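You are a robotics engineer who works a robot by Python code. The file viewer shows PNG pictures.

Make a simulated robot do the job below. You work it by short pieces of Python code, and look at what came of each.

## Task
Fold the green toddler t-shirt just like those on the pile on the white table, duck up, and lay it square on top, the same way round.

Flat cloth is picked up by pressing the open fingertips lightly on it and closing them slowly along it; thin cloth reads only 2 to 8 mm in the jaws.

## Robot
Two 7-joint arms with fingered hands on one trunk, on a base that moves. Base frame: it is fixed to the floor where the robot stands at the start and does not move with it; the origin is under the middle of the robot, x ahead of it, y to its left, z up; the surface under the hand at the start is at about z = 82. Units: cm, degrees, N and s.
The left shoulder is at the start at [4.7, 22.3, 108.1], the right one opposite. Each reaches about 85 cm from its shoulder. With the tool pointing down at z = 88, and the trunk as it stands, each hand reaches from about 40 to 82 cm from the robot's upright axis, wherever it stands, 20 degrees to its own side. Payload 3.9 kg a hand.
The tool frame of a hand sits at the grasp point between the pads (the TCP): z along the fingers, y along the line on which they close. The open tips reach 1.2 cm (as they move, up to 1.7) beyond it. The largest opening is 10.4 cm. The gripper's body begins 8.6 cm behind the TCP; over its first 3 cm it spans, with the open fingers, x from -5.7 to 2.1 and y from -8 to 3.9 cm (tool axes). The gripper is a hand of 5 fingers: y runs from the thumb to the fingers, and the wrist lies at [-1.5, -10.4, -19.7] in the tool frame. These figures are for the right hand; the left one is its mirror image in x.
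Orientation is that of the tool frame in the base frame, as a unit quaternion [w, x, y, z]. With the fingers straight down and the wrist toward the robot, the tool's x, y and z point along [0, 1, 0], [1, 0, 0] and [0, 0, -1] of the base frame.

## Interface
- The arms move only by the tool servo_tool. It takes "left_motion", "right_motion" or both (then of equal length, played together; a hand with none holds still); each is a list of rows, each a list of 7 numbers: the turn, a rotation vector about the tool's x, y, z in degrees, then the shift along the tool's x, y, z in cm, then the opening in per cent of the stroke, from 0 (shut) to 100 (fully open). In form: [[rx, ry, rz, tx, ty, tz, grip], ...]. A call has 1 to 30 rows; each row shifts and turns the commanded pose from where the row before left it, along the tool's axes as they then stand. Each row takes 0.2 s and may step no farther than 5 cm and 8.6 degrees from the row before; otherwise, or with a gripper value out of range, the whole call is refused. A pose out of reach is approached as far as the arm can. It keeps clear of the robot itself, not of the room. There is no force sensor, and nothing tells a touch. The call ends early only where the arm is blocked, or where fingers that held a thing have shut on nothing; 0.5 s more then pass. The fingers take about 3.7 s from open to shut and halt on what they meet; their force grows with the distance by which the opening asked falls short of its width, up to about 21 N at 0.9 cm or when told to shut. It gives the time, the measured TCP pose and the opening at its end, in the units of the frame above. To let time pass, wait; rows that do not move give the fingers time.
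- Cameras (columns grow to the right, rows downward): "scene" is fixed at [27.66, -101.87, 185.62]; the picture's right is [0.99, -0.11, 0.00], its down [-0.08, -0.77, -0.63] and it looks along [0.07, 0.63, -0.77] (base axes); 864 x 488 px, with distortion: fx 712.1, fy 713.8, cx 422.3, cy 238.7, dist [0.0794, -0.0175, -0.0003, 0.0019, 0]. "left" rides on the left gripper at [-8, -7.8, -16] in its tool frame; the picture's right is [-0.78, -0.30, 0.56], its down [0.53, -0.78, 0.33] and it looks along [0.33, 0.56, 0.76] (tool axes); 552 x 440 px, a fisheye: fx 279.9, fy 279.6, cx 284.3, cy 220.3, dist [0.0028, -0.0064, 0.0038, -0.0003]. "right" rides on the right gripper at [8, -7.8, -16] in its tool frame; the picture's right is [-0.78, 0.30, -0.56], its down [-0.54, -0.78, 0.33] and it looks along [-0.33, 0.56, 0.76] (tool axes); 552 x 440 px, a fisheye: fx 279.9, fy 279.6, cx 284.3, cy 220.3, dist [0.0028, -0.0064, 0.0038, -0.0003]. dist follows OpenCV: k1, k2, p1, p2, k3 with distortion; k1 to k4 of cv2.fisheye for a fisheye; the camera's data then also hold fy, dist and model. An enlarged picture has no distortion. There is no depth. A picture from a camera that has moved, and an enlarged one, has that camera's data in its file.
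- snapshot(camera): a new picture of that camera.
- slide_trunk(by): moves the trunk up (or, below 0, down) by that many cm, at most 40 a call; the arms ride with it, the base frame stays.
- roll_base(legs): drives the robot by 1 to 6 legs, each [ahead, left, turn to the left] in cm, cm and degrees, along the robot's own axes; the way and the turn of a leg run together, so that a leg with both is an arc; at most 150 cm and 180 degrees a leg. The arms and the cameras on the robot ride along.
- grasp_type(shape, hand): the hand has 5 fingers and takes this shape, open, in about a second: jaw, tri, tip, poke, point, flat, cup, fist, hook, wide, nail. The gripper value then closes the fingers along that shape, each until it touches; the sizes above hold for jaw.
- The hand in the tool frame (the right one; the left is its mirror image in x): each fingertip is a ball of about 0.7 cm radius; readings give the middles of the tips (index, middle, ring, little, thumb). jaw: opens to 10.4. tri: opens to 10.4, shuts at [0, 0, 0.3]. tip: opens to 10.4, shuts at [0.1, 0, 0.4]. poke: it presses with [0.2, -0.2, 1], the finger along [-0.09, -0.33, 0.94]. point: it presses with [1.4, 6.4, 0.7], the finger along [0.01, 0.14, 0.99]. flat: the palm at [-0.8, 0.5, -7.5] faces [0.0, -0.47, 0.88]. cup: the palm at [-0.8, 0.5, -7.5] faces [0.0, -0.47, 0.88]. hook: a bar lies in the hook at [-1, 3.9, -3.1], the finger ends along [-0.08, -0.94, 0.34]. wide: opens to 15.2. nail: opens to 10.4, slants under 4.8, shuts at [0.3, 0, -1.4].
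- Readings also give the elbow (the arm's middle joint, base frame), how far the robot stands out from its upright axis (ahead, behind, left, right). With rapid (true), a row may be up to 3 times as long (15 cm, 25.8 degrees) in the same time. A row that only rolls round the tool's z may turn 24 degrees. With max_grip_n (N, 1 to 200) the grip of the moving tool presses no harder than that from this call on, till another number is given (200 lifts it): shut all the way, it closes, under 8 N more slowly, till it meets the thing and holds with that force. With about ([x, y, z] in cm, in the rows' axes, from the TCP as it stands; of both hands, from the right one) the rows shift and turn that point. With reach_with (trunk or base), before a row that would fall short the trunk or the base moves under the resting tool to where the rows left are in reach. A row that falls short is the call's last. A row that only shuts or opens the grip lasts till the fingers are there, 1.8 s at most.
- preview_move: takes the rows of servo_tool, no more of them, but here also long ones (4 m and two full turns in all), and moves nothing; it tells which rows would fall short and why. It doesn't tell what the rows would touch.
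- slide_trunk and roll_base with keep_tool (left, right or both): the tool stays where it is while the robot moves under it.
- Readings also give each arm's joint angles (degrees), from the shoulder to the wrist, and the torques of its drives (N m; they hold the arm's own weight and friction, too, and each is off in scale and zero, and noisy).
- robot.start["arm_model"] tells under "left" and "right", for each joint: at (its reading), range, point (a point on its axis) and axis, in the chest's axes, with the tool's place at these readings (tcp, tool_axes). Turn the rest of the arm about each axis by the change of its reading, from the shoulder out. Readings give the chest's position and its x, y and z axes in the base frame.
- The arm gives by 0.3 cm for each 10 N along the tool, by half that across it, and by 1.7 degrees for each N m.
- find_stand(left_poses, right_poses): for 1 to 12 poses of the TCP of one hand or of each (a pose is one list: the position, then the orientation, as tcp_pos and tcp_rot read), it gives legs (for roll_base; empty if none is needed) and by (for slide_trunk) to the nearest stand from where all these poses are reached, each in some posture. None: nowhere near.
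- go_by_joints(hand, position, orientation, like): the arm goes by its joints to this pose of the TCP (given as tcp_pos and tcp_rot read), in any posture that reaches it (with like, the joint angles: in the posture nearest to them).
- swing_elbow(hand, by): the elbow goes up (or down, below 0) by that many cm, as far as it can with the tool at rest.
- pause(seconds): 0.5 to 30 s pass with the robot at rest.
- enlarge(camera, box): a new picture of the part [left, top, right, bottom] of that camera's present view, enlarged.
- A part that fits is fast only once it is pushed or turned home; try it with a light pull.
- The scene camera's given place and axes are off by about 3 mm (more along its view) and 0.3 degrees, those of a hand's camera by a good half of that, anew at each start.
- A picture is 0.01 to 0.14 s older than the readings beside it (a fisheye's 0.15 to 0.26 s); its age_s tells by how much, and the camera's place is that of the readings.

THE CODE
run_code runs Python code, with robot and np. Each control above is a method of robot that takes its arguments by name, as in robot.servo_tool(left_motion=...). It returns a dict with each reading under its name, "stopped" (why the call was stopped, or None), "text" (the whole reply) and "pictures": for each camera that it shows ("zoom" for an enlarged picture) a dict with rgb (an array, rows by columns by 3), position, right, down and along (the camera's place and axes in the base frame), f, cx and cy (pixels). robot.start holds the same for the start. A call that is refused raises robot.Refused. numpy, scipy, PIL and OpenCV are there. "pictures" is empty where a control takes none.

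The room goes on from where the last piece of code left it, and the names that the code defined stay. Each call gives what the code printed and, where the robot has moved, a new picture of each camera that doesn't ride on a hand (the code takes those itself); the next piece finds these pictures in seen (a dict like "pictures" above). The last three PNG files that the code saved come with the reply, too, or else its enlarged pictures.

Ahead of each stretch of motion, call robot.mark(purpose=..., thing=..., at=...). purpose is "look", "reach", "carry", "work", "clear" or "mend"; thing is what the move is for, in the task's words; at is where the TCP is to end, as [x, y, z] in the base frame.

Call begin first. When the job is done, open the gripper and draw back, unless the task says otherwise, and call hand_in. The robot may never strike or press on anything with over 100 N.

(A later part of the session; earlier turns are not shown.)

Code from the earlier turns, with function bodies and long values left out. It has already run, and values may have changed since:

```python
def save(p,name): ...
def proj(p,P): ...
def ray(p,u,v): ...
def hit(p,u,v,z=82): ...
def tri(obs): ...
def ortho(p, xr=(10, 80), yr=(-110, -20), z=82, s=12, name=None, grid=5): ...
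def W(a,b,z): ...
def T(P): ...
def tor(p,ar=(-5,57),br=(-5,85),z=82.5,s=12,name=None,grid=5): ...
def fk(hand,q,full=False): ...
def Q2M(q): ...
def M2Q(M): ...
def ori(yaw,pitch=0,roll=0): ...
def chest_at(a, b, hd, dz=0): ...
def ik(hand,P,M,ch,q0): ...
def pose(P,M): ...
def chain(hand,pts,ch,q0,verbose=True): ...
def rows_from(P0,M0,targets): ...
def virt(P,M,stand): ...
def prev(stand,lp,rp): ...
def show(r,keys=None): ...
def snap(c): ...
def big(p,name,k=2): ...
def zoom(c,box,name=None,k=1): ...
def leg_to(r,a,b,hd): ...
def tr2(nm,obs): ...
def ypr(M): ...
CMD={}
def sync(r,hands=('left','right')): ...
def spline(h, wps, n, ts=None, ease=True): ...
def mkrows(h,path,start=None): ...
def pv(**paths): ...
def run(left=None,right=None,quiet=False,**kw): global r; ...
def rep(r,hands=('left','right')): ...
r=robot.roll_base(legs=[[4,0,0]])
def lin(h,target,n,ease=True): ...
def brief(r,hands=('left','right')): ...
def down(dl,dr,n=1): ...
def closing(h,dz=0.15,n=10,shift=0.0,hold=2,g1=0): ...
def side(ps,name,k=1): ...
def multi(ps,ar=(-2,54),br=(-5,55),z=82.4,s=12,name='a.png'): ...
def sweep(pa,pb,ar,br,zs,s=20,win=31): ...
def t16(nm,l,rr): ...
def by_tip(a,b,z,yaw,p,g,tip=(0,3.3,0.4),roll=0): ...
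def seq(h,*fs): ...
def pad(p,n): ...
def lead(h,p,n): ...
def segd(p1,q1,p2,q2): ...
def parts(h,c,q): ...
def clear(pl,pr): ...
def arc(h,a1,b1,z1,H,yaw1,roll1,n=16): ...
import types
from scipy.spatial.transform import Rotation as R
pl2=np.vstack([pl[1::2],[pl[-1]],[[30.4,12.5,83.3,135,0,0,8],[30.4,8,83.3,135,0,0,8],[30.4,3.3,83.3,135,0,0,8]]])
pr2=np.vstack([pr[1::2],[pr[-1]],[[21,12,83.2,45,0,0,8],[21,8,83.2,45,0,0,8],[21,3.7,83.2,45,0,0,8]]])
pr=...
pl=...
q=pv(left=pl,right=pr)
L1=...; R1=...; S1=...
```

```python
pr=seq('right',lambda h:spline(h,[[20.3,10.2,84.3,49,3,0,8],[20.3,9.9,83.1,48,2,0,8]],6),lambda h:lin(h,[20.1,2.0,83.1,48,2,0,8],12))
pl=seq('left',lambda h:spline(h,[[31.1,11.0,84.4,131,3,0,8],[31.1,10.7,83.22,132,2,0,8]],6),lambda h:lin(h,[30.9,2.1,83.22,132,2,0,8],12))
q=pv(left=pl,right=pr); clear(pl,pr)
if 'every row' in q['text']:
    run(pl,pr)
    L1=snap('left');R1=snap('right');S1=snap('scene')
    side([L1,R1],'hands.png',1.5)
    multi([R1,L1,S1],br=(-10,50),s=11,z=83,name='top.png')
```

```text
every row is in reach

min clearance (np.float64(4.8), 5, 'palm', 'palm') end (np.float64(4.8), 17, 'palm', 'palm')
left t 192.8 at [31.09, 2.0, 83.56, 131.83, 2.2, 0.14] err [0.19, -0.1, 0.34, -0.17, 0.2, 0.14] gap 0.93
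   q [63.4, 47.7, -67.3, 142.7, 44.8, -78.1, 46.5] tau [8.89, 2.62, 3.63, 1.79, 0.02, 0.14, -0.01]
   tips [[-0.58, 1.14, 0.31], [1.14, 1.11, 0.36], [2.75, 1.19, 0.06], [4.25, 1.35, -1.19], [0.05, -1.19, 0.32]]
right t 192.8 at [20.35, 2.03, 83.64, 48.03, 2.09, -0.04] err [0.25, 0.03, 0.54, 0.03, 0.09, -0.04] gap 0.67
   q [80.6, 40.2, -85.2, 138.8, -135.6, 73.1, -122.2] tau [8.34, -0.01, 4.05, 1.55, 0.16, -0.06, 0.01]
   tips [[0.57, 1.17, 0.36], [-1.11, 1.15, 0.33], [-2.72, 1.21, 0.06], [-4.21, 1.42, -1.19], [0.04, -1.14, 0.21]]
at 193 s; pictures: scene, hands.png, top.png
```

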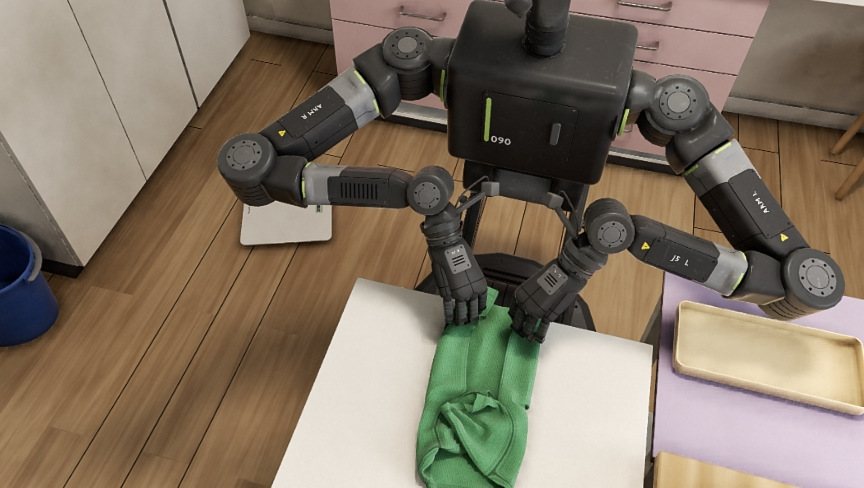

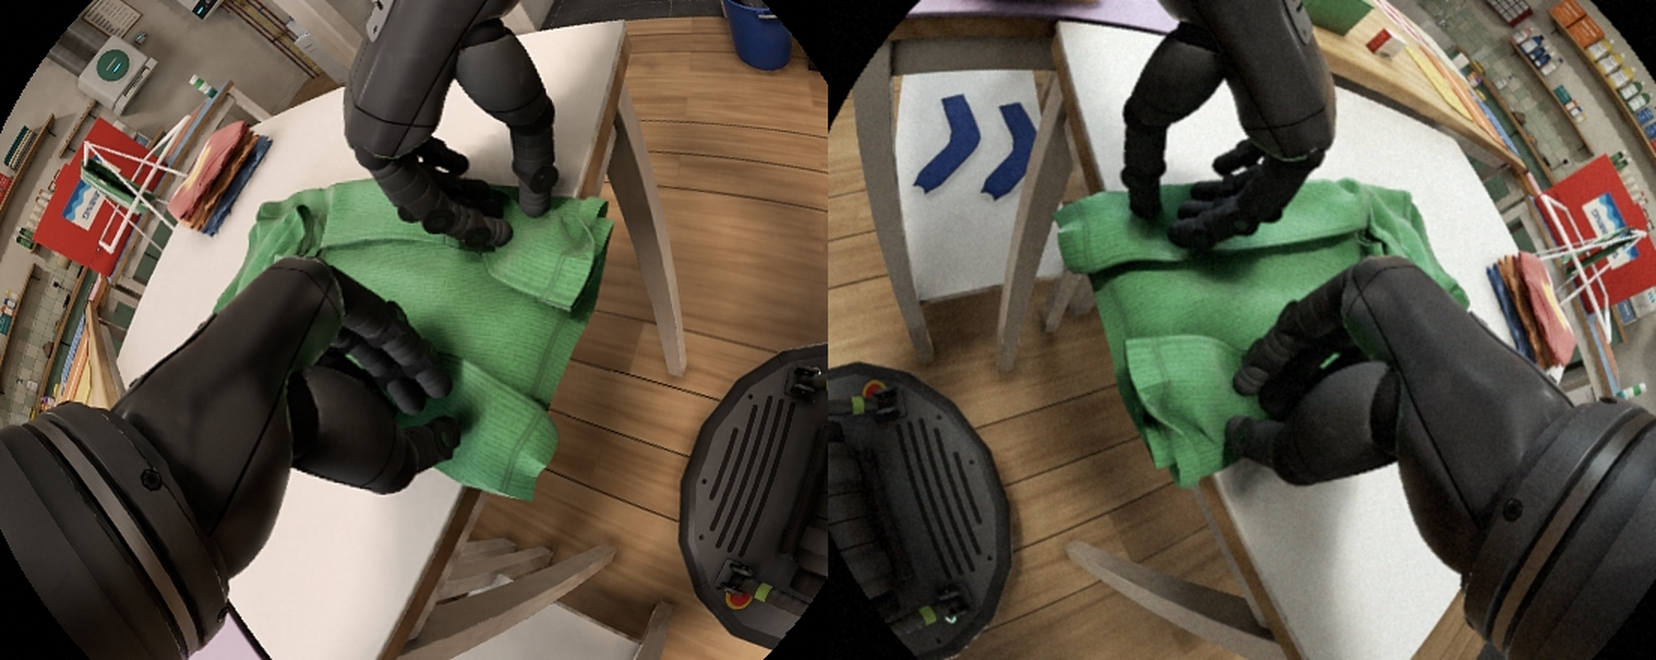

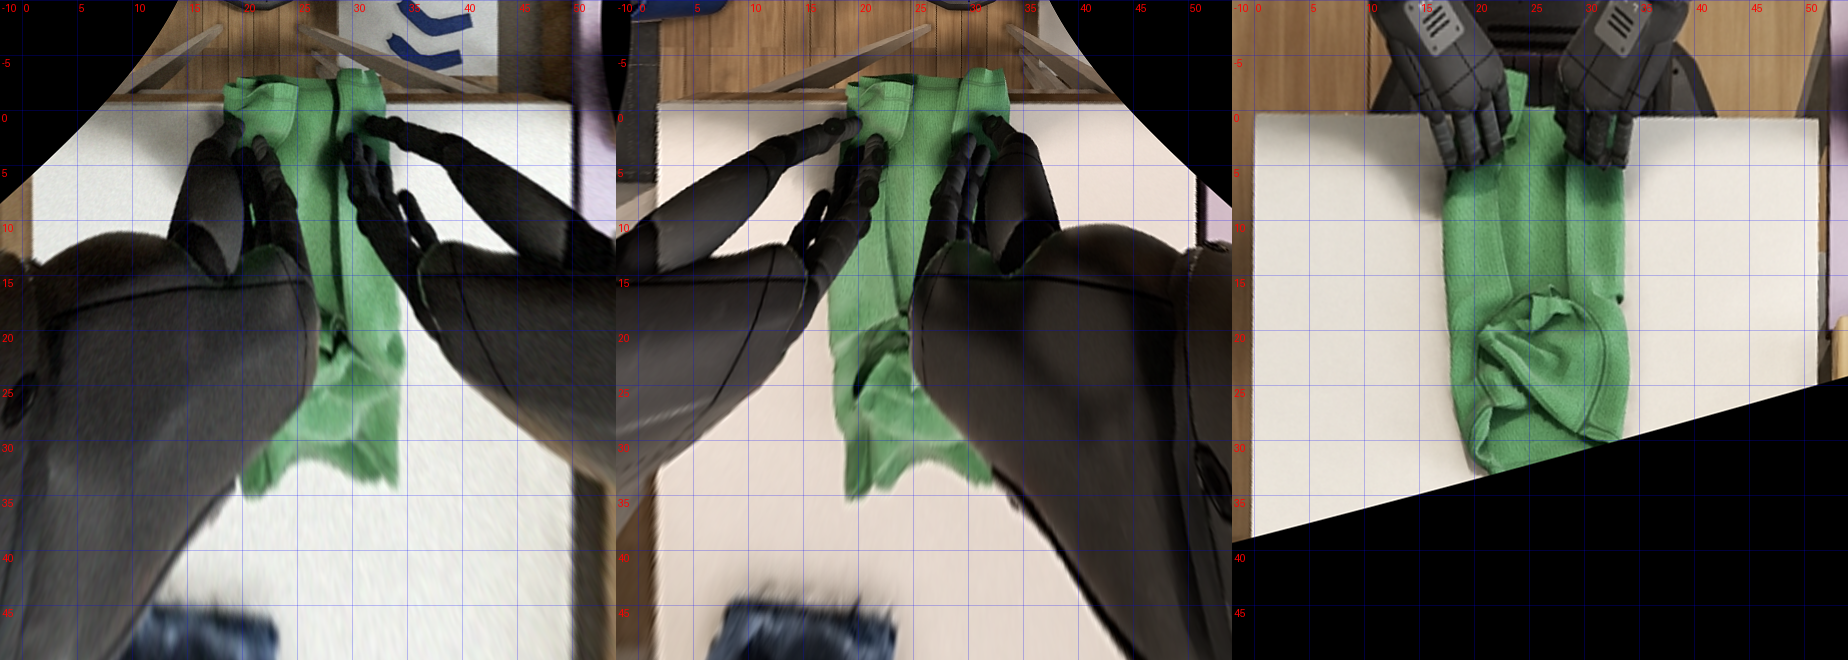

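```python
robot.mark(purpose="reach",thing="green t-shirt: both shoulders",at=[float(x) for x in W(20.3,31,83.2)])
pr=spline('right',[[20.1,2.6,86,48,2,0,10],[19.8,10,90,50,4,0,24],[19.6,27,90,55,8,0,50]],17)
pl=spline('left',[[30.9,2.7,86,132,2,0,10],[31.4,10,90,130,4,0,24],[32,27,90,127,8,0,50]],17)
q=pv(left=pl,right=pr); clear(pl,pr)
if 'every row' in q['text']:
    run(pl,pr)
    L1=snap('left');R1=snap('right');S1=snap('scene')
    side([L1,R1],'hands.png',1.5)
    multi([R1,L1,S1],br=(-10,50),s=11,z=83,name='top.png')
    zoom('scene',[380,280,600,488],'z.png',1)
```

```text
every row is in reach

min clearance (np.float64(4.8), 0, 'palm', 'palm') end (np.float64(5.3), 16, 'fing', 'fing')
left t 197.8 at [32.21, 26.83, 90.06, 127.21, 7.87, -0.21] err [0.21, -0.17, 0.06, 0.21, -0.13, -0.21] gap 5.1
   q [77.2, 35.9, -60.6, 95.5, 61.7, -64.8, 17.8] tau [16.42, 2.0, 7.07, 1.99, -0.25, 0.9, 0.05]
   tips [[-0.69, 3.35, 0.37], [1.19, 3.28, 0.45], [2.63, 3.35, 0.0], [4.36, 3.62, -1.22], [-0.03, -3.4, 0.32]]
right t 197.8 at [19.95, 26.93, 90.3, 54.86, 8.11, 0.16] err [0.35, -0.07, 0.3, -0.14, 0.11, 0.16] gap 5.1
   q [89.1, 30.2, -77.3, 92.1, -117.2, 57.8, -151.2] tau [14.34, -0.35, 7.86, 0.4, -0.56, -0.48, 0.05]
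   tips [[0.56, 3.3, 0.41], [-1.1, 3.24, 0.4], [-2.83, 3.41, 0.09], [-4.33, 3.62, -1.18], [-0.04, -3.43, 0.34]]
at 198 s; pictures: scene, hands.png, top.png, z.png
```

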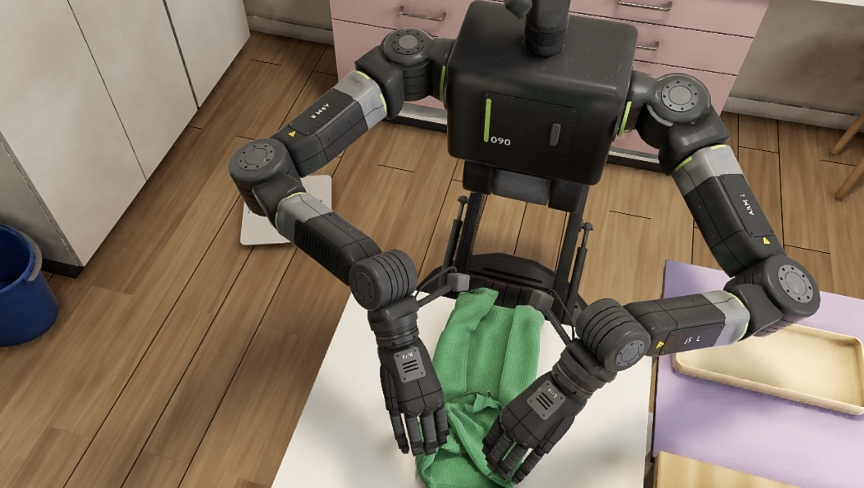

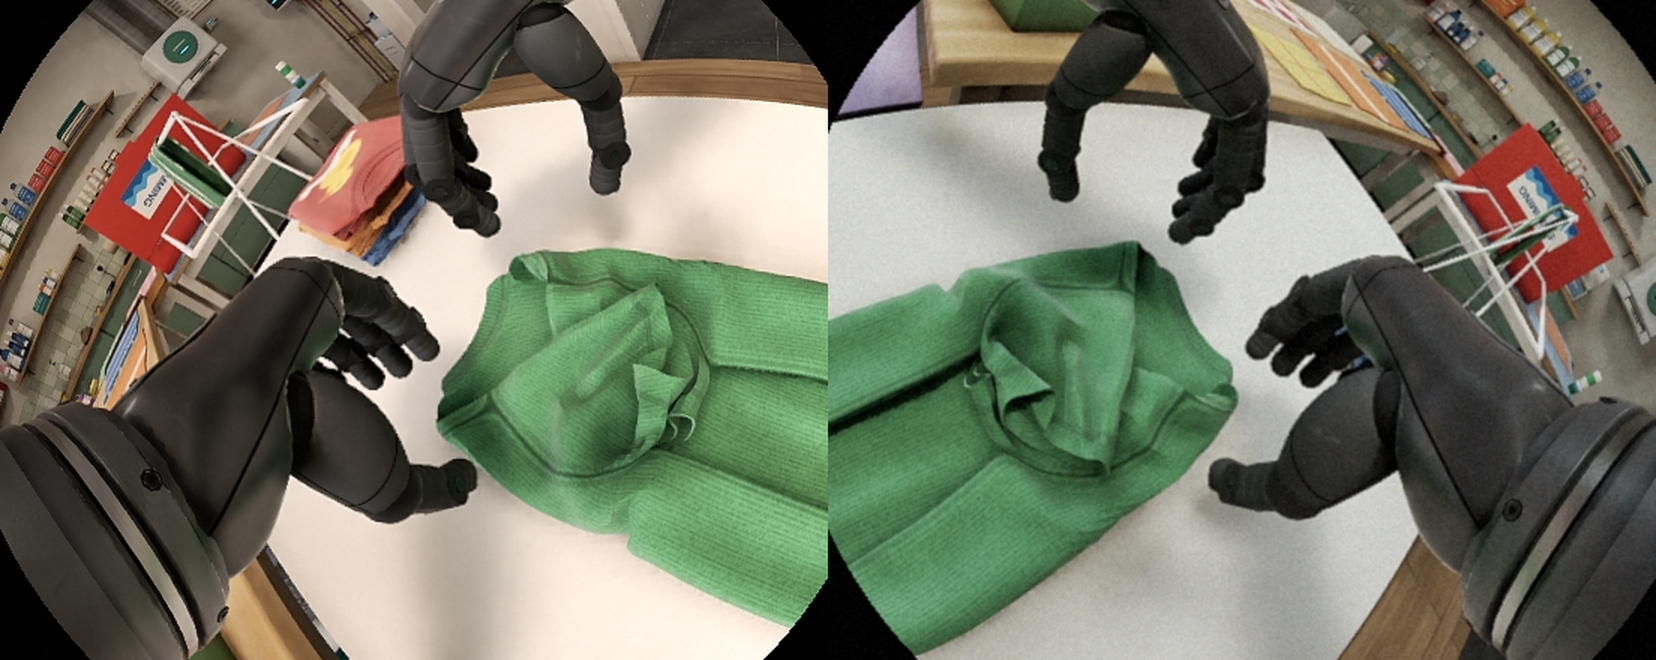

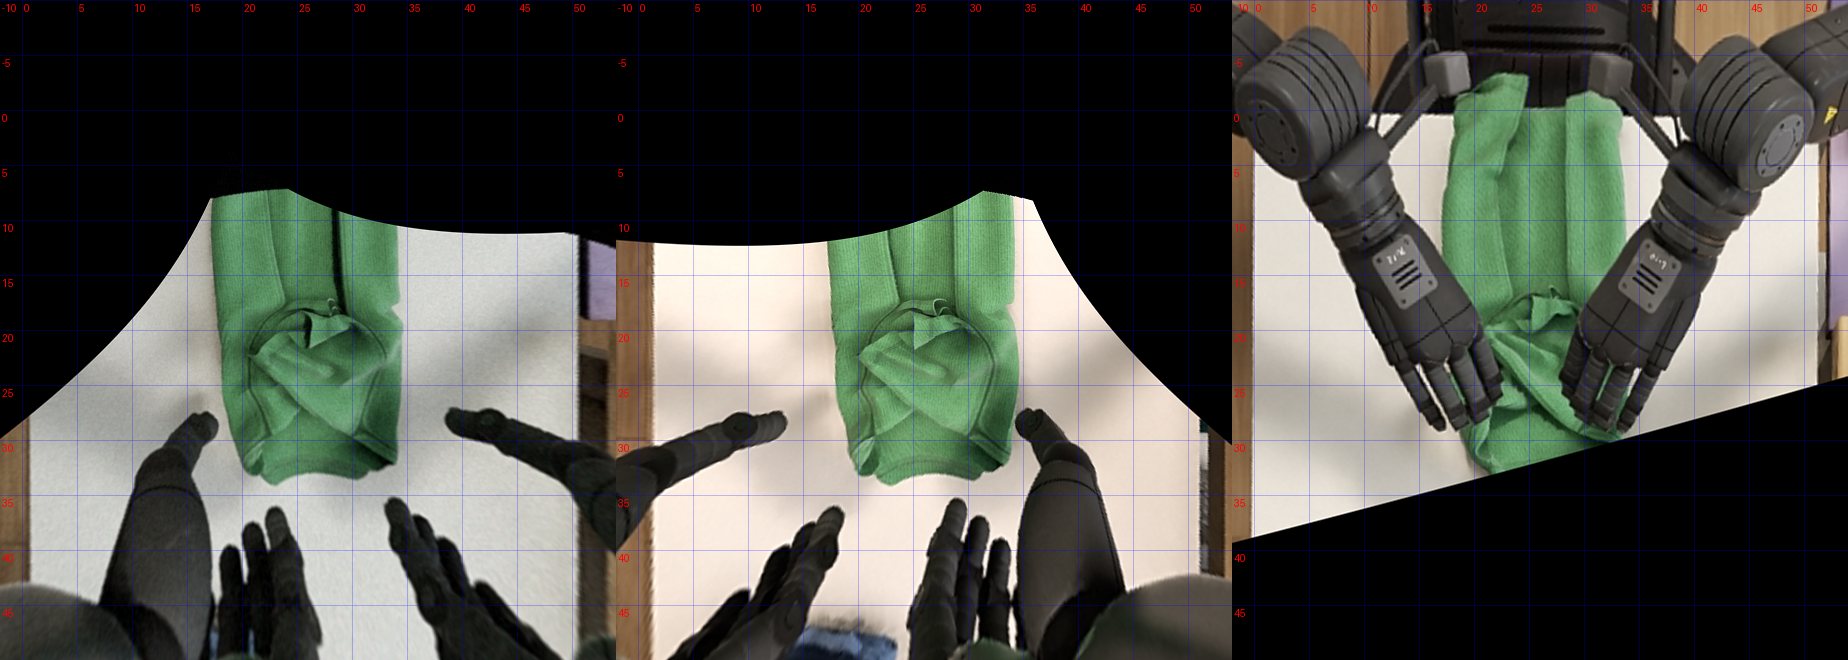

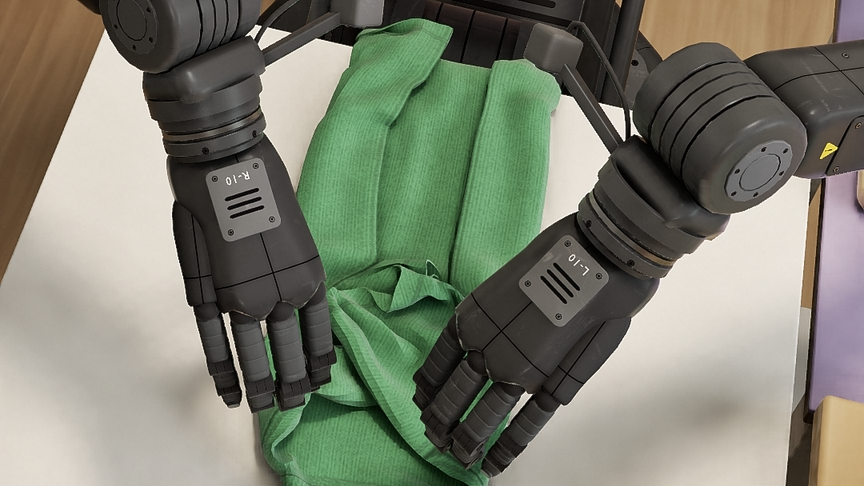

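```python
ZL=zoom('left',[270,150,450,330],'zl.png',1)
ZR=zoom('right',[110,145,290,325],'zr.png',1)
side([ZL,ZR],'zz.png',1.6)
multi([ZR,ZL],ar=(14,38),br=(16,38),s=36,z=83,name='top.png')
```

```text
at 198 s; pictures: zr.png, zz.png, top.png
```

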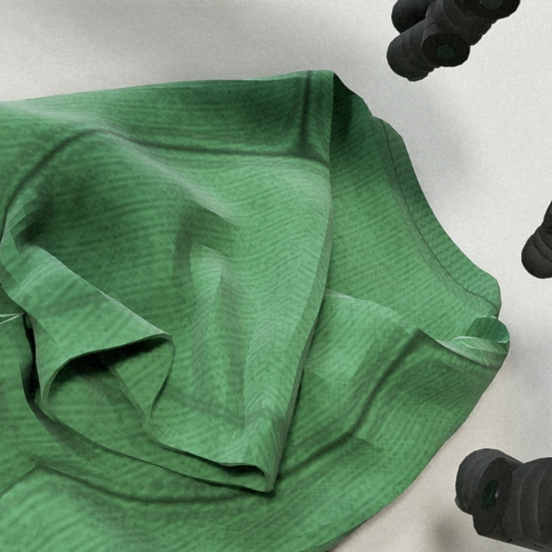

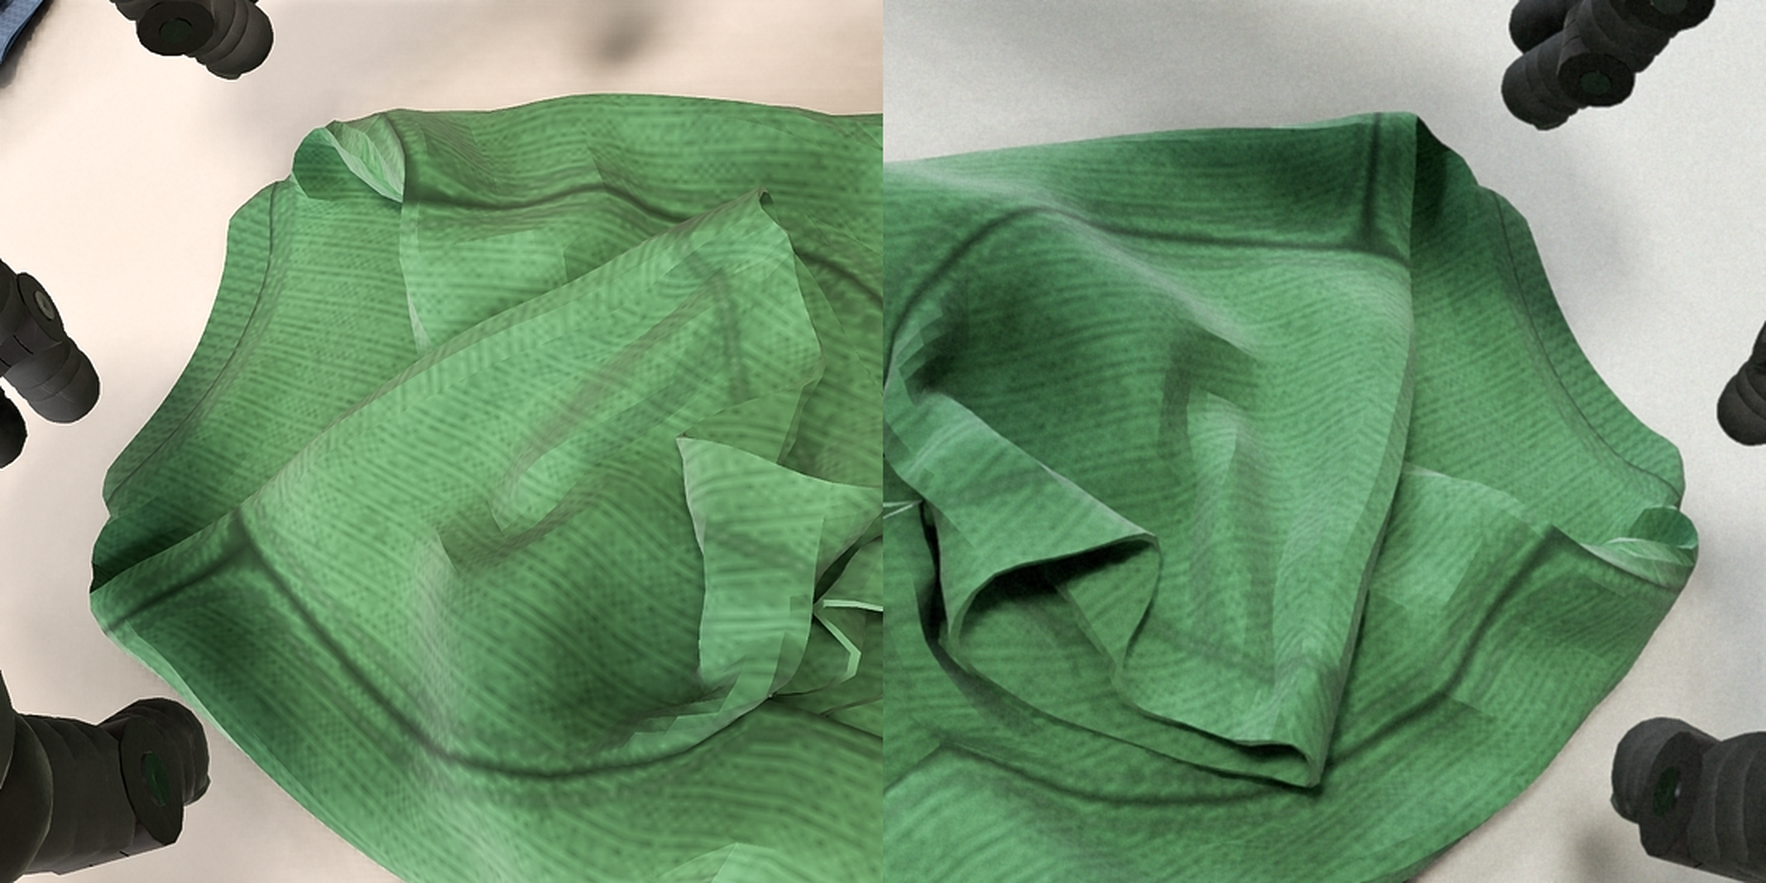

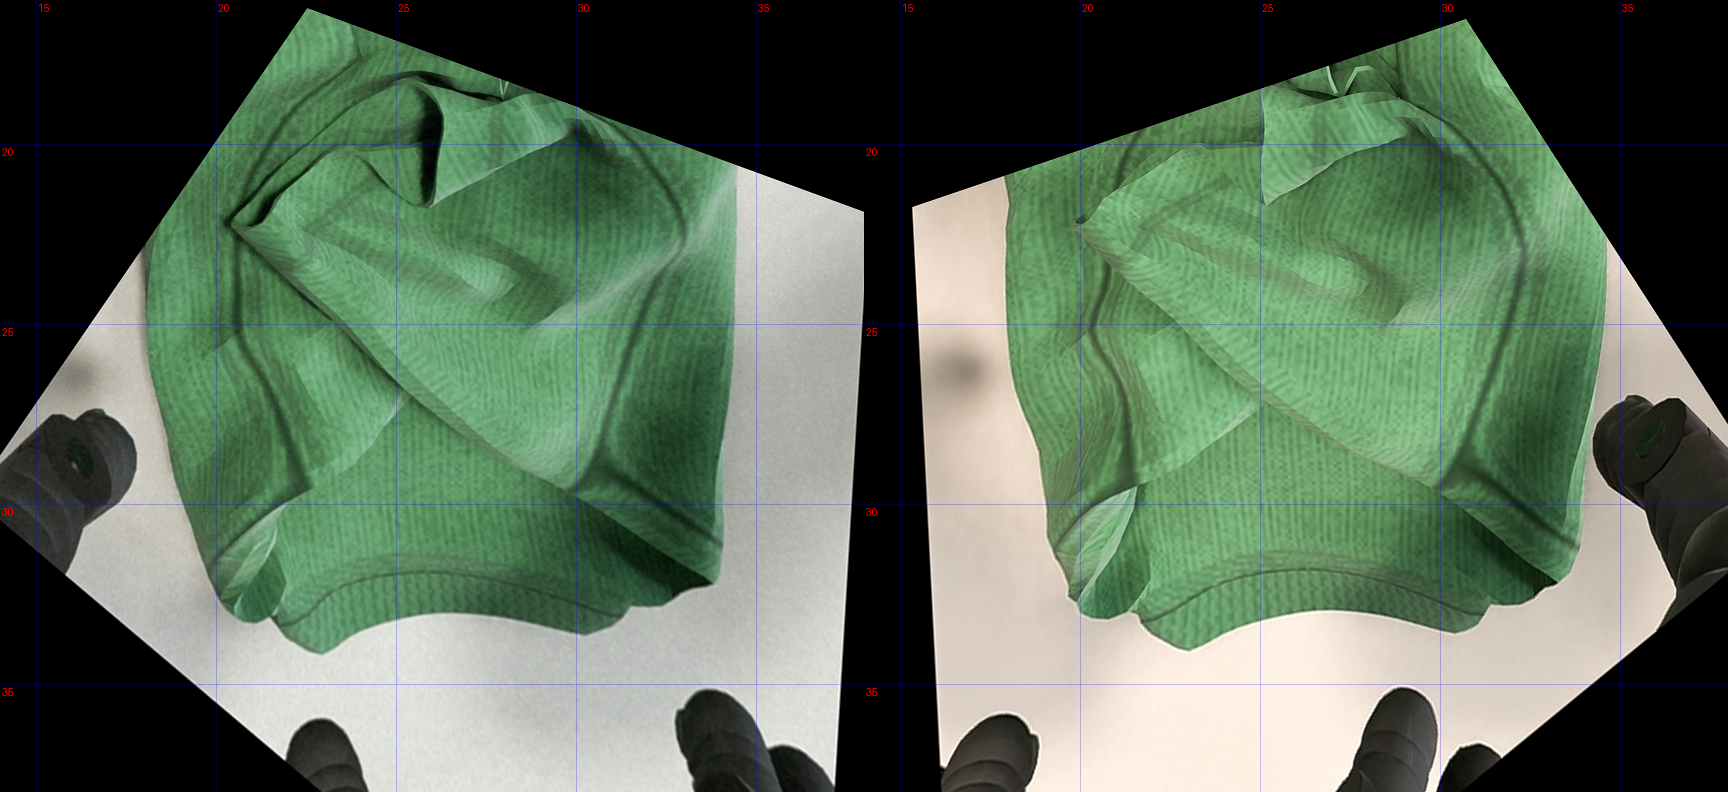

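```python
pr=spline('right',[[20.9,30.5,87.5,67,2,11,46],[21.3,31.7,85.0,72,-1,15,46],[21.3,31.7,83.02,72,-1,15,46]],13)
pl=spline('left',[[31.8,30.3,87.5,113,2,-11,46],[31.7,31.4,85.0,108,-1,-15,46],[31.7,31.4,83.15,108,-1,-15,46]],13)
q=pv(left=pl,right=pr); clear(pl,pr)
for h,p in (('left',pl[-1]),('right',pr[-1])):
    M=ori(*p[3:6]); s=-1 if h=='left' else 1
    print(h,[np.round(T(W(*p[:3])+M@np.array([s*t[0],t[1],t[2]])),2) for t in ([0.6,3.1,0.4],[-1.1,3.1,0.4],[0,-3.2,0.3],[8,-7.8,-16])])
```

```text
every row is in reach

min clearance (np.float64(3.9), 9, 'cam', 'cam') end (np.float64(3.9), 12, 'cam', 'cam')
left [array([30.1, 34.1, 82.9]), array([31.7, 34.6, 82.4]), array([32.6, 28.3, 82.9]), array([ 30.6,  23.2, 100.8])]
right [array([22.9, 34.4, 82.7]), array([21.3, 34.9, 82.3]), array([20.4, 28.6, 82.8]), array([ 22.4,  23.5, 100.7])]
at 198 s; pictures: scene
```

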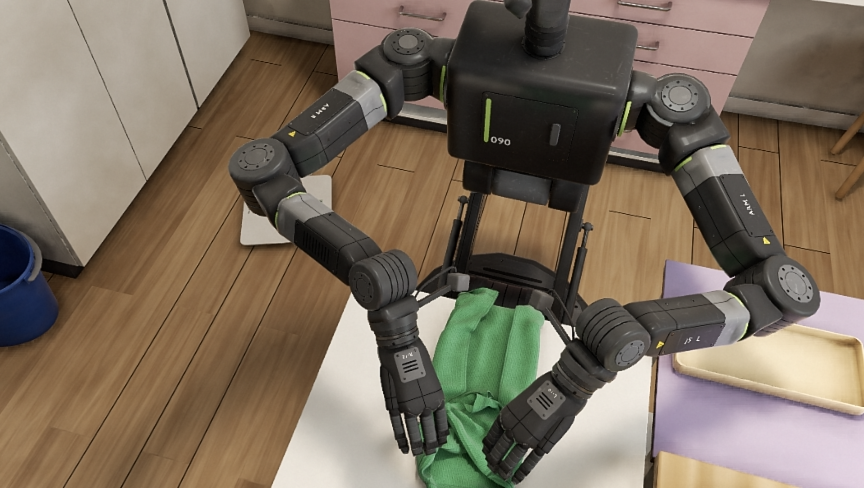

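```python
pr=spline('right',[[20.9,30.5,87.5,65,3,10,46],[21.4,31.7,85.0,69,1,13,46],[21.4,31.7,83.08,69,1,13,46]],13)
pl=spline('left',[[31.8,30.3,87.5,115,3,-10,46],[31.6,31.4,85.0,111,1,-13,46],[31.6,31.4,83.2,111,1,-13,46]],13)
q=pv(left=pl,right=pr); clear(pl,pr)
if 'every row' in q['text']:
    run(pl,pr)
    ZL=zoom('left',[215,165,395,345],None,1)
    ZR=zoom('right',[170,165,350,345],None,1)
    side([ZL,ZR],'zz.png',1.5)
```

```text
every row is in reach

min clearance (np.float64(3.9), 9, 'cam', 'cam') end (np.float64(3.9), 12, 'cam', 'cam')
left t 200.9 at [31.84, 31.22, 83.52, 111.15, 1.13, -13.11] err [0.24, -0.18, 0.32, 0.15, 0.13, -0.11] gap 4.81
   q [73.3, 28.3, -59.7, 77.5, 61.7, -62.2, 25.4] tau [16.27, 1.19, 5.07, 1.88, -0.04, 0.51, -0.13]
   tips [[-0.6, 3.1, 0.42], [1.11, 3.04, 0.39], [2.69, 3.17, -0.02], [4.35, 3.37, -1.22], [-0.11, -3.21, 0.28]]
right t 200.9 at [21.8, 31.53, 83.5, 69.02, 1.03, 13.1] err [0.4, -0.17, 0.42, 0.02, 0.03, 0.1] gap 4.87
   q [83.7, 20.6, -76.9, 71.0, -112.8, 54.1, -147.0] tau [14.44, -0.48, 6.14, 1.17, -0.18, -0.29, -0.08]
   tips [[0.64, 3.13, 0.37], [-1.13, 3.13, 0.5], [-2.75, 3.21, 0.15], [-4.24, 3.46, -1.22], [0.04, -3.26, 0.32]]
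at 201 s; pictures: scene, zz.png
```

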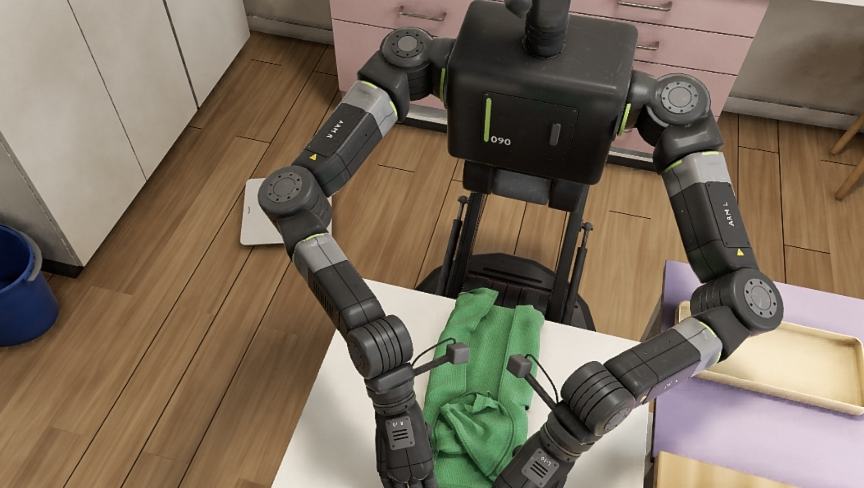

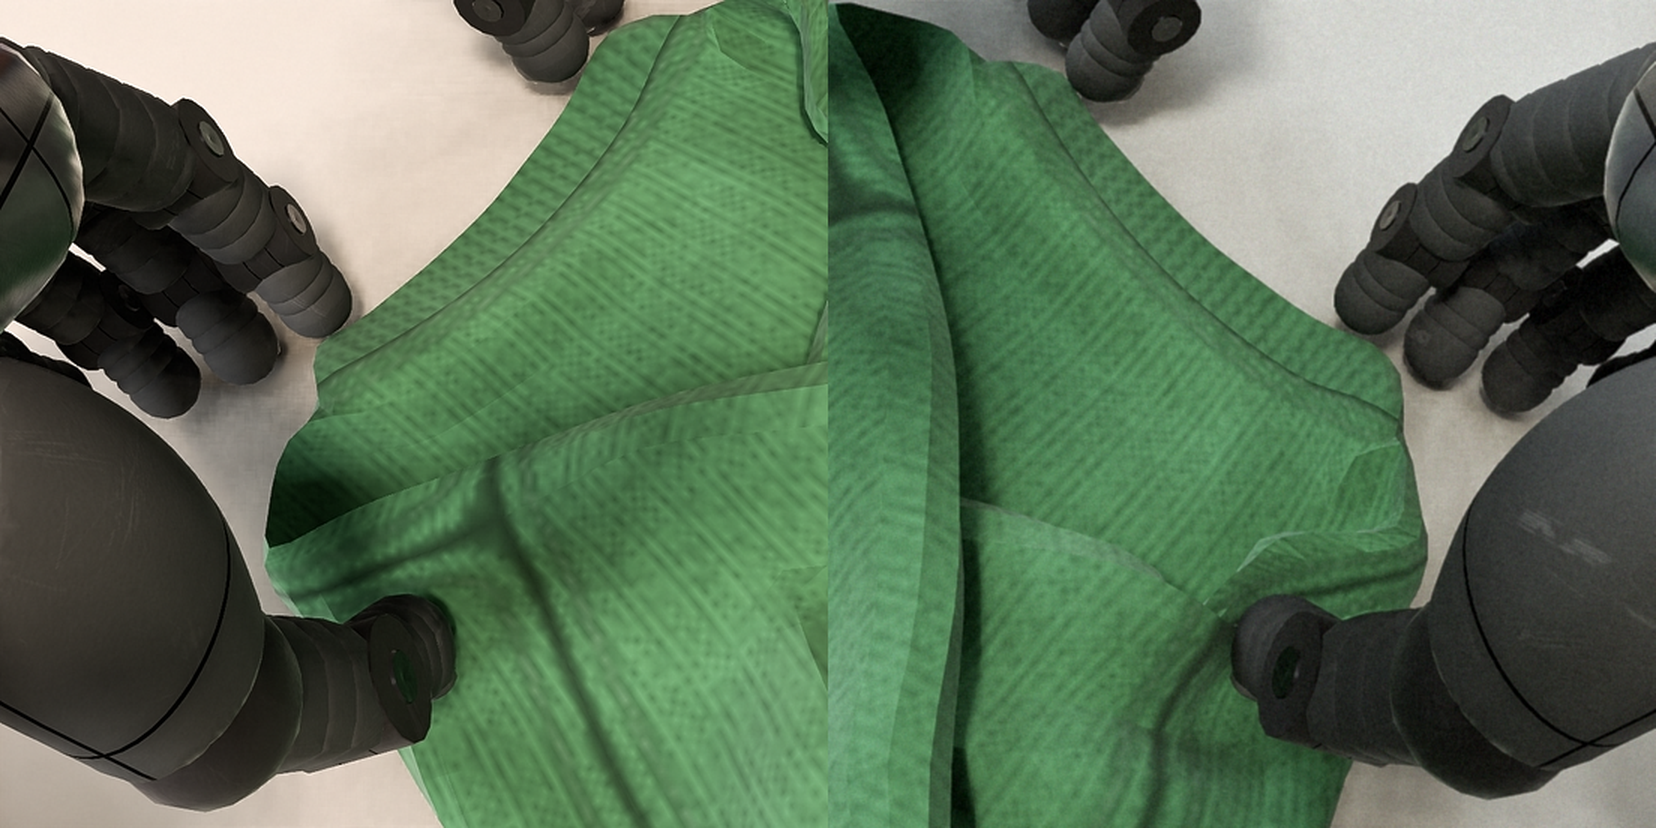

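```python
robot.mark(purpose="work",thing="green t-shirt: pinch the shoulders and fold it in half",at=[float(x) for x in W(21,-1.5,84.5)])
cl=CMD['left'].copy(); cr=CMD['right'].copy()
cl[1]-=2.0; cl[2]+=0.1; cl[6]=0
cr[1]-=2.0; cr[2]+=0.1; cr[6]=0
pl=pad(lin('left',cl,14,False),17); pr=pad(lin('right',cr,14,False),17)
run(pl,pr)
ZL=zoom('left',[215,165,395,345],None,1)
ZR=zoom('right',[170,165,350,345],None,1)
side([ZL,ZR],'zz.png',1.5)
```

```text
left t 205.1 at [31.86, 29.25, 83.43, 111.16, 1.09, -13.01] err [0.26, -0.15, 0.13, 0.16, 0.09, -0.01] gap 0.84
   q [71.7, 30.7, -59.6, 83.6, 60.1, -63.2, 29.0] tau [16.1, 2.18, 6.2, 2.66, -0.19, 0.63, 0.0]
   tips [[-0.57, 1.15, 0.4], [1.06, 1.02, 0.31], [2.65, 0.77, 0.06], [4.27, 0.9, -1.19], [-0.1, -0.21, -0.08]]
right t 205.1 at [21.74, 29.65, 83.49, 69.03, 1.14, 13.1] err [0.34, -0.05, 0.31, 0.03, 0.14, 0.1] gap 0.75
   q [83.2, 23.2, -77.5, 77.3, -115.1, 54.9, -142.5] tau [14.53, -0.37, 7.05, 1.52, -0.19, -0.43, -0.02]
   tips [[0.68, 0.93, 0.33], [-1.02, 1.1, 0.32], [-2.73, 0.66, -0.02], [-4.18, 0.89, -1.25], [0.17, -0.22, -0.01]]
at 205 s; pictures: scene, zz.png
```

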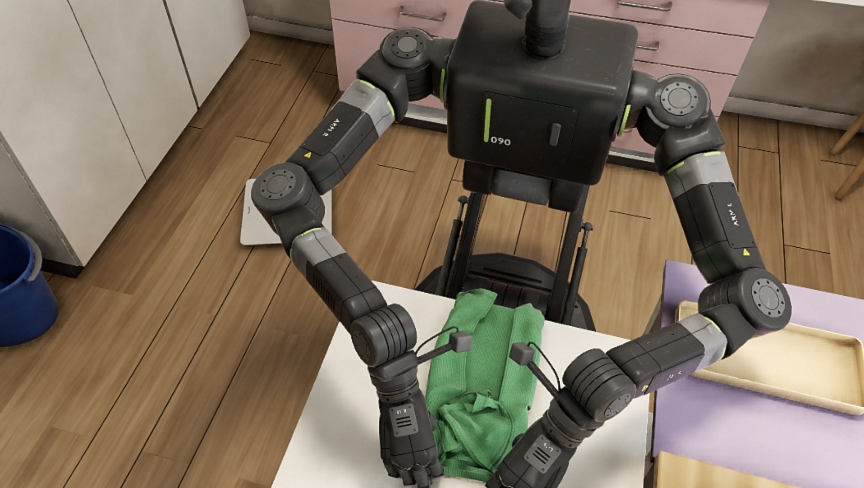

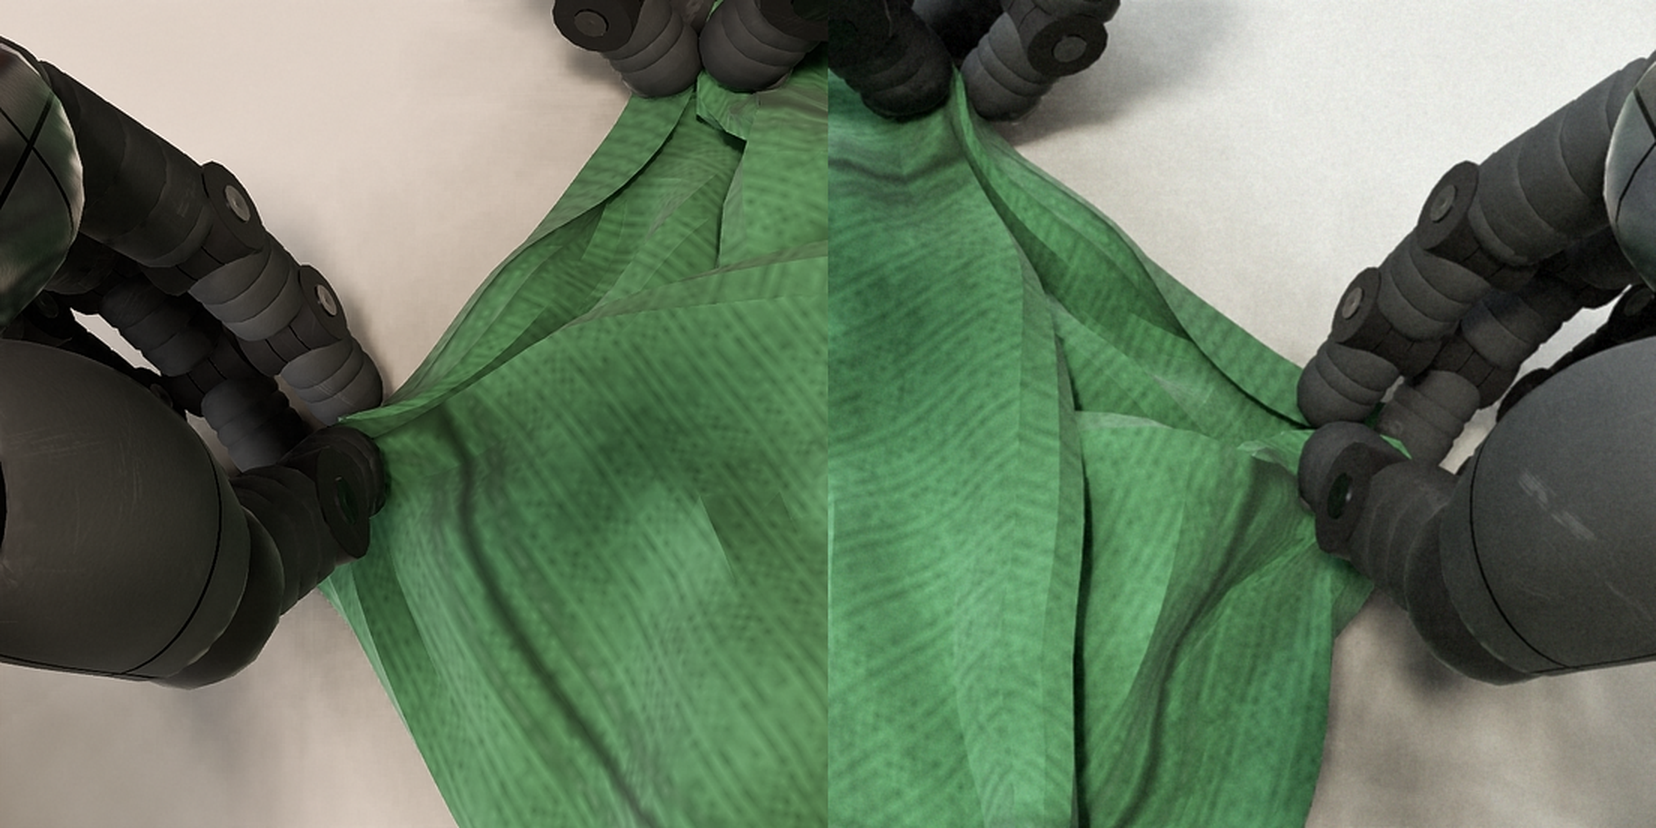

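```python
pr=spline('right',[[21.3,28.8,87.5,69,6,11,0],[21.0,25.5,93,68,18,7,0]],10)
pl=spline('left',[[31.4,28.5,87.6,111,6,-11,0],[31.0,25.3,93.1,112,18,-7,0]],10)
q=pv(left=pl,right=pr); clear(pl,pr)
D=18
pr2=np.vstack([pr,[[20.8,3.5+D,89.5,66,36,3,0],[20.7,1.5+D,85.3,65,50,0,0],[20.7,-3+D,85.3,65,30,0,50],[20.5,0.5+D,82,65,55,0,70],[20.5,-1.2+D,83,65,65,0,0],[20.5,15+D,103,65,55,0,0]]])
pl2=np.vstack([pl,[[30.8,3.5+D,89.5,114,36,-3,0],[30.7,1.5+D,85.3,115,50,0,0],[30.7,-3+D,85.3,115,30,0,50],[31,0.5+D,82,115,55,0,70],[31,-1.2+D,83,115,65,0,0],[31,15+D,103,115,55,0,0]]])
q=pv(left=pl2,right=pr2); clear(pl2,pr2)
print(leg_to(r,24.2,-50.7,90))
```

```text
every row is in reach

min clearance (np.float64(3.7), 3, 'cam', 'cam') end (np.float64(4.1), 9, 'cam', 'cam')
right hand would fall short: row 11, 12, 13, 14, 15, 16 (row 11: joint 5 at its end (1 is at the shoulder); short by 0.8 cm and 3.0 degrees; another posture of the arm reaches the last pose; with reach_with the robot looks for a place from which the rows are in reach)

min clearance (np.float64(3.7), 3, 'cam', 'cam') end (np.float64(6.6), 15, 'cam', 'cam')
[-17.967295814344023, -0.23023424865627, 1.1999999999999886]
at 205 s; pictures: scene
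```

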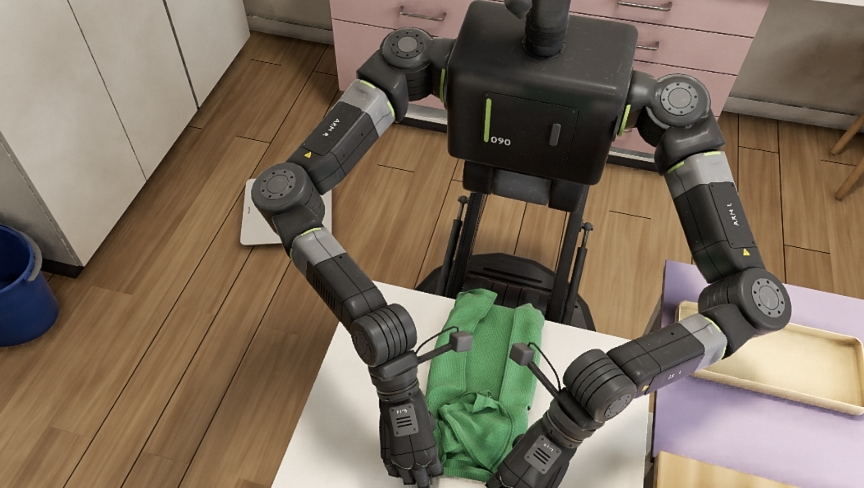

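```python
am=robot.start['arm_model']
for h in ('left','right'):
    print(h); 
    m=am[h]
    print(m if not isinstance(m,dict) else {k:v for k,v in m.items()})
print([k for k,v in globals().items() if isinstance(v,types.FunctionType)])
```

```text
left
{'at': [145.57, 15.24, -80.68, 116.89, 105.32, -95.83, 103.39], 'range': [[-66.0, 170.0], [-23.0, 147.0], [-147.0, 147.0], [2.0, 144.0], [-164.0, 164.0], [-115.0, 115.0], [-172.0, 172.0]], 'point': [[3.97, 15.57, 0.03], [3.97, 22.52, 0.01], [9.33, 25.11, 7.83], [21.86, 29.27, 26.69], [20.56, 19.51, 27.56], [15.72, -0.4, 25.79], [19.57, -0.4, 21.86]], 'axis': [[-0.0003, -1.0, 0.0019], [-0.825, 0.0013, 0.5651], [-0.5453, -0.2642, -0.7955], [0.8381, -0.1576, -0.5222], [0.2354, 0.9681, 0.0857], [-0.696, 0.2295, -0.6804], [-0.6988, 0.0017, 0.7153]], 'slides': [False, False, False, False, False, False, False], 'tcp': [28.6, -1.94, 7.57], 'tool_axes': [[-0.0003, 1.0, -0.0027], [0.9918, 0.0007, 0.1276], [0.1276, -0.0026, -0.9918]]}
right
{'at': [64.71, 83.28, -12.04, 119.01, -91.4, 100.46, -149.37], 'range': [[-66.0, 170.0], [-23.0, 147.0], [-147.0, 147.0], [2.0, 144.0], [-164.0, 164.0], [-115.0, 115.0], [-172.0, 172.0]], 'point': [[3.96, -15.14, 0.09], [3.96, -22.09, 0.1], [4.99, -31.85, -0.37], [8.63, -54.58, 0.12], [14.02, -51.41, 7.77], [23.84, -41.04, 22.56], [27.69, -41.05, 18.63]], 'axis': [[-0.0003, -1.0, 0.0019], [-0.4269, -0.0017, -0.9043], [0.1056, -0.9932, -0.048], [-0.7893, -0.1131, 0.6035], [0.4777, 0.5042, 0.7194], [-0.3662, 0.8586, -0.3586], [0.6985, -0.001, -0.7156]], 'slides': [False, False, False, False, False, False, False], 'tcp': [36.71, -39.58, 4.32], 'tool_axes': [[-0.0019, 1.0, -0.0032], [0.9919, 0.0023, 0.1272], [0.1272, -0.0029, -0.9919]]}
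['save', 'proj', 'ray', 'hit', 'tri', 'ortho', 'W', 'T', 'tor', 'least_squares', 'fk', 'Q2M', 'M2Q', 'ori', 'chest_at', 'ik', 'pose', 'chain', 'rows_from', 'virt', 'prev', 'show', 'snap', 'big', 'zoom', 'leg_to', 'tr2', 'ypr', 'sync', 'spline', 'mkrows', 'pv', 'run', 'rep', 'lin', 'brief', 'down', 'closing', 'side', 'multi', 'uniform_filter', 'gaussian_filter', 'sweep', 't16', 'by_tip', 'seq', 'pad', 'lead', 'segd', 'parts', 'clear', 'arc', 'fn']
at 205 s; pictures: none, as the robot has not moved
```

```python
from scipy.optimize import least_squares as lsq
def FK2(h,q):
    m=am[h]; Rm=np.eye(3); t=np.zeros(3); pts=[]
    for i in range(7):
        ax=np.array(m['axis'][i]); ax=ax/np.linalg.norm(ax); p=np.array(m['point'][i])
        pts.append(Rm@p+t)
        Ri=R.from_rotvec(np.radians(q[i]-m['at'][i])*ax).as_matrix()
        t=Rm@(p-Ri@p)+t; Rm=Rm@Ri
    return Rm@np.array(m['tcp'])+t, Rm@np.array(m['tool_axes']).T, pts
CP=np.array(r['chest position']); CA=np.array(r['chest axes']).T
def IK2(h,p,q0,cp=None,ca=None,w=0.003,bounds=False,elb=None):
    cp=CP if cp is None else cp; ca=CA if ca is None else ca
    P=ca.T@(W(*p[:3])-cp); M=ca.T@ori(*p[3:6]); q0=np.array(q0,float)
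    def f(q):
        x,Mx,pts=FK2(h,q)
        e=[x-P,R.from_matrix(M.T@Mx).as_rotvec()*30,w*(q-q0)]
        if elb is not None: e.append([0.1*((ca@pts[3]+cp)[2]-elb)])
        return np.concatenate(e)
    rg=np.array(am[h]['range'])
    s=lsq(f,np.clip(q0,rg[:,0]+2.1,rg[:,1]-2.1),bounds=(rg[:,0]+2,rg[:,1]-2)) if bounds else lsq(f,q0)
    x,Mx,pts=FK2(h,s.x)
    return s.x,np.linalg.norm(x-P),np.degrees(np.linalg.norm(R.from_matrix(M.T@Mx).as_rotvec())),(ca@pts[3]+cp)
qr=np.array(r['right_joint angles']); ql=np.array(r['left_joint angles'])
x,Mx,pts=FK2('right',qr); print(T(CA@x+CP), r['right_tcp_pos'], CA@x+CP, r['right_elbow'], CA@pts[3]+CP)
def follow(h,path,q0,**kw):
    out=[]; c=None
    for p in path:
        q0,e,ea_,el=IK2(h,p,q0,**kw); out.append((q0,e,ea_,el))
    return out
def dens(c,wps,n=6):
    o=[]
    for w in wps:
        w=np.array(w,float)
        for i in range(1,n+1): o.append(c+(w-c)*i/n)
        c=w
    return o
for yaw in (65,50,35):
  for elb in (None,100,92):
    wps=[[21,25.5,93,68,18,7,0],[20.8,21.5,89.5,yaw,36,3,0],[20.7,19.5,85.3,yaw,50,0,0],[20.5,17,83,yaw,60,0,0]]
    o=follow('right',dens(CMD['right'],wps),qr,elb=elb)
    print(yaw,elb,[np.round(o[i][0][[4,5,6]]).tolist() for i in (5,11,17,23)],np.round(o[-1][3][2]))
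```

```text
[21.9 29.6 83.5] [33.86, -61.34, 83.49] [ 34.  -61.4  83.5] [14.6, -23.2, 100.9] [ 14.7 -23.5 100.9]
65 None [[-135.0, 58.0, -126.0], [-172.0, 52.0, -113.0], [-209.0, 46.0, -100.0], [-239.0, 41.0, -84.0]] 85.0
65 100 [[-136.0, 62.0, -131.0], [-174.0, 51.0, -101.0], [-213.0, 60.0, -71.0], [-231.0, 76.0, -56.0]] 100.0
65 92 [[-144.0, 74.0, -146.0], [-170.0, 53.0, -123.0], [-212.0, 50.0, -90.0], [-237.0, 59.0, -70.0]] 92.0
50 None [[-135.0, 58.0, -126.0], [-153.0, 30.0, -130.0], [-186.0, 20.0, -125.0], [-200.0, 4.0, -128.0]] 81.0
50 100 [[-136.0, 62.0, -131.0], [-158.0, 28.0, -121.0], [-225.0, 35.0, -63.0], [-248.0, 53.0, -43.0]] 100.0
50 92 [[-144.0, 74.0, -146.0], [-144.0, 37.0, -149.0], [-209.0, 23.0, -93.0], [-253.0, 34.0, -53.0]] 92.0
35 None [[-135.0, 58.0, -126.0], [-114.0, 2.0, -158.0], [-132.0, -2.0, -167.0], [-135.0, -17.0, -172.0]] 90.0
35 100 [[-136.0, 62.0, -131.0], [-99.0, 17.0, -183.0], [-91.0, -15.0, -199.0], [-97.0, -39.0, -195.0]] 100.0
35 92 [[-144.0, 74.0, -146.0], [-104.0, 33.0, -191.0], [-69.0, 4.0, -232.0], [57.0, 20.0, -361.0]] 92.0
at 205 s; pictures: none, as the robot has not moved
```

```python
def P7(p):
    return [float(x) for x in W(*p[:3])]+[float(x) for x in M2Q(ori(*p[3:6]))]
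print(P7(CMD['right']), r['right_tcp_rot'])
for pitch,ti in ((55,25),(45,25),(55,22)):
    lp=[P7([19.6,65.5,104.5,90+ti,pitch,0]),P7([19.8,49.5,88.5,90+ti,pitch,0])]
    rp=[P7([9.2,65,104.5,90-ti,pitch,0]),P7([9.6,49,88.5,90-ti,pitch,0])]
    o=robot.find_stand(left_poses=lp,right_poses=rp)
    print({k:v for k,v in o.items() if k not in('pictures','text')} if o else o); print(o['text'][:400] if o else '')
```

```text
[33.523300444099945, -61.262651678086115, 83.17999999999999, 0.008769221433393565, 0.9935345072758293, 0.0001208496003305687, 0.11319129384807644] [0.01, 0.993, 0.0, 0.114]
{'stopped': None, 'legs': [[45.0, -52.5, 0.0], [0.0, 0.0, 30.0]], 'by': 0.0}
legs: [[45.0, -52.5, 0.0], [0.0, 0.0, 30.0]]
by: 0.0
{'stopped': None, 'legs': [[52.5, -52.5, 0.0], [0.0, 0.0, 30.0]], 'by': 0.0}
legs: [[52.5, -52.5, 0.0], [0.0, 0.0, 30.0]]
by: 0.0
{'stopped': None, 'legs': [[45.0, -52.5, 0.0], [0.0, 0.0, 30.0]], 'by': 0.0}
legs: [[45.0, -52.5, 0.0], [0.0, 0.0, 30.0]]
by: 0.0
at 205 s; pictures: scene
```

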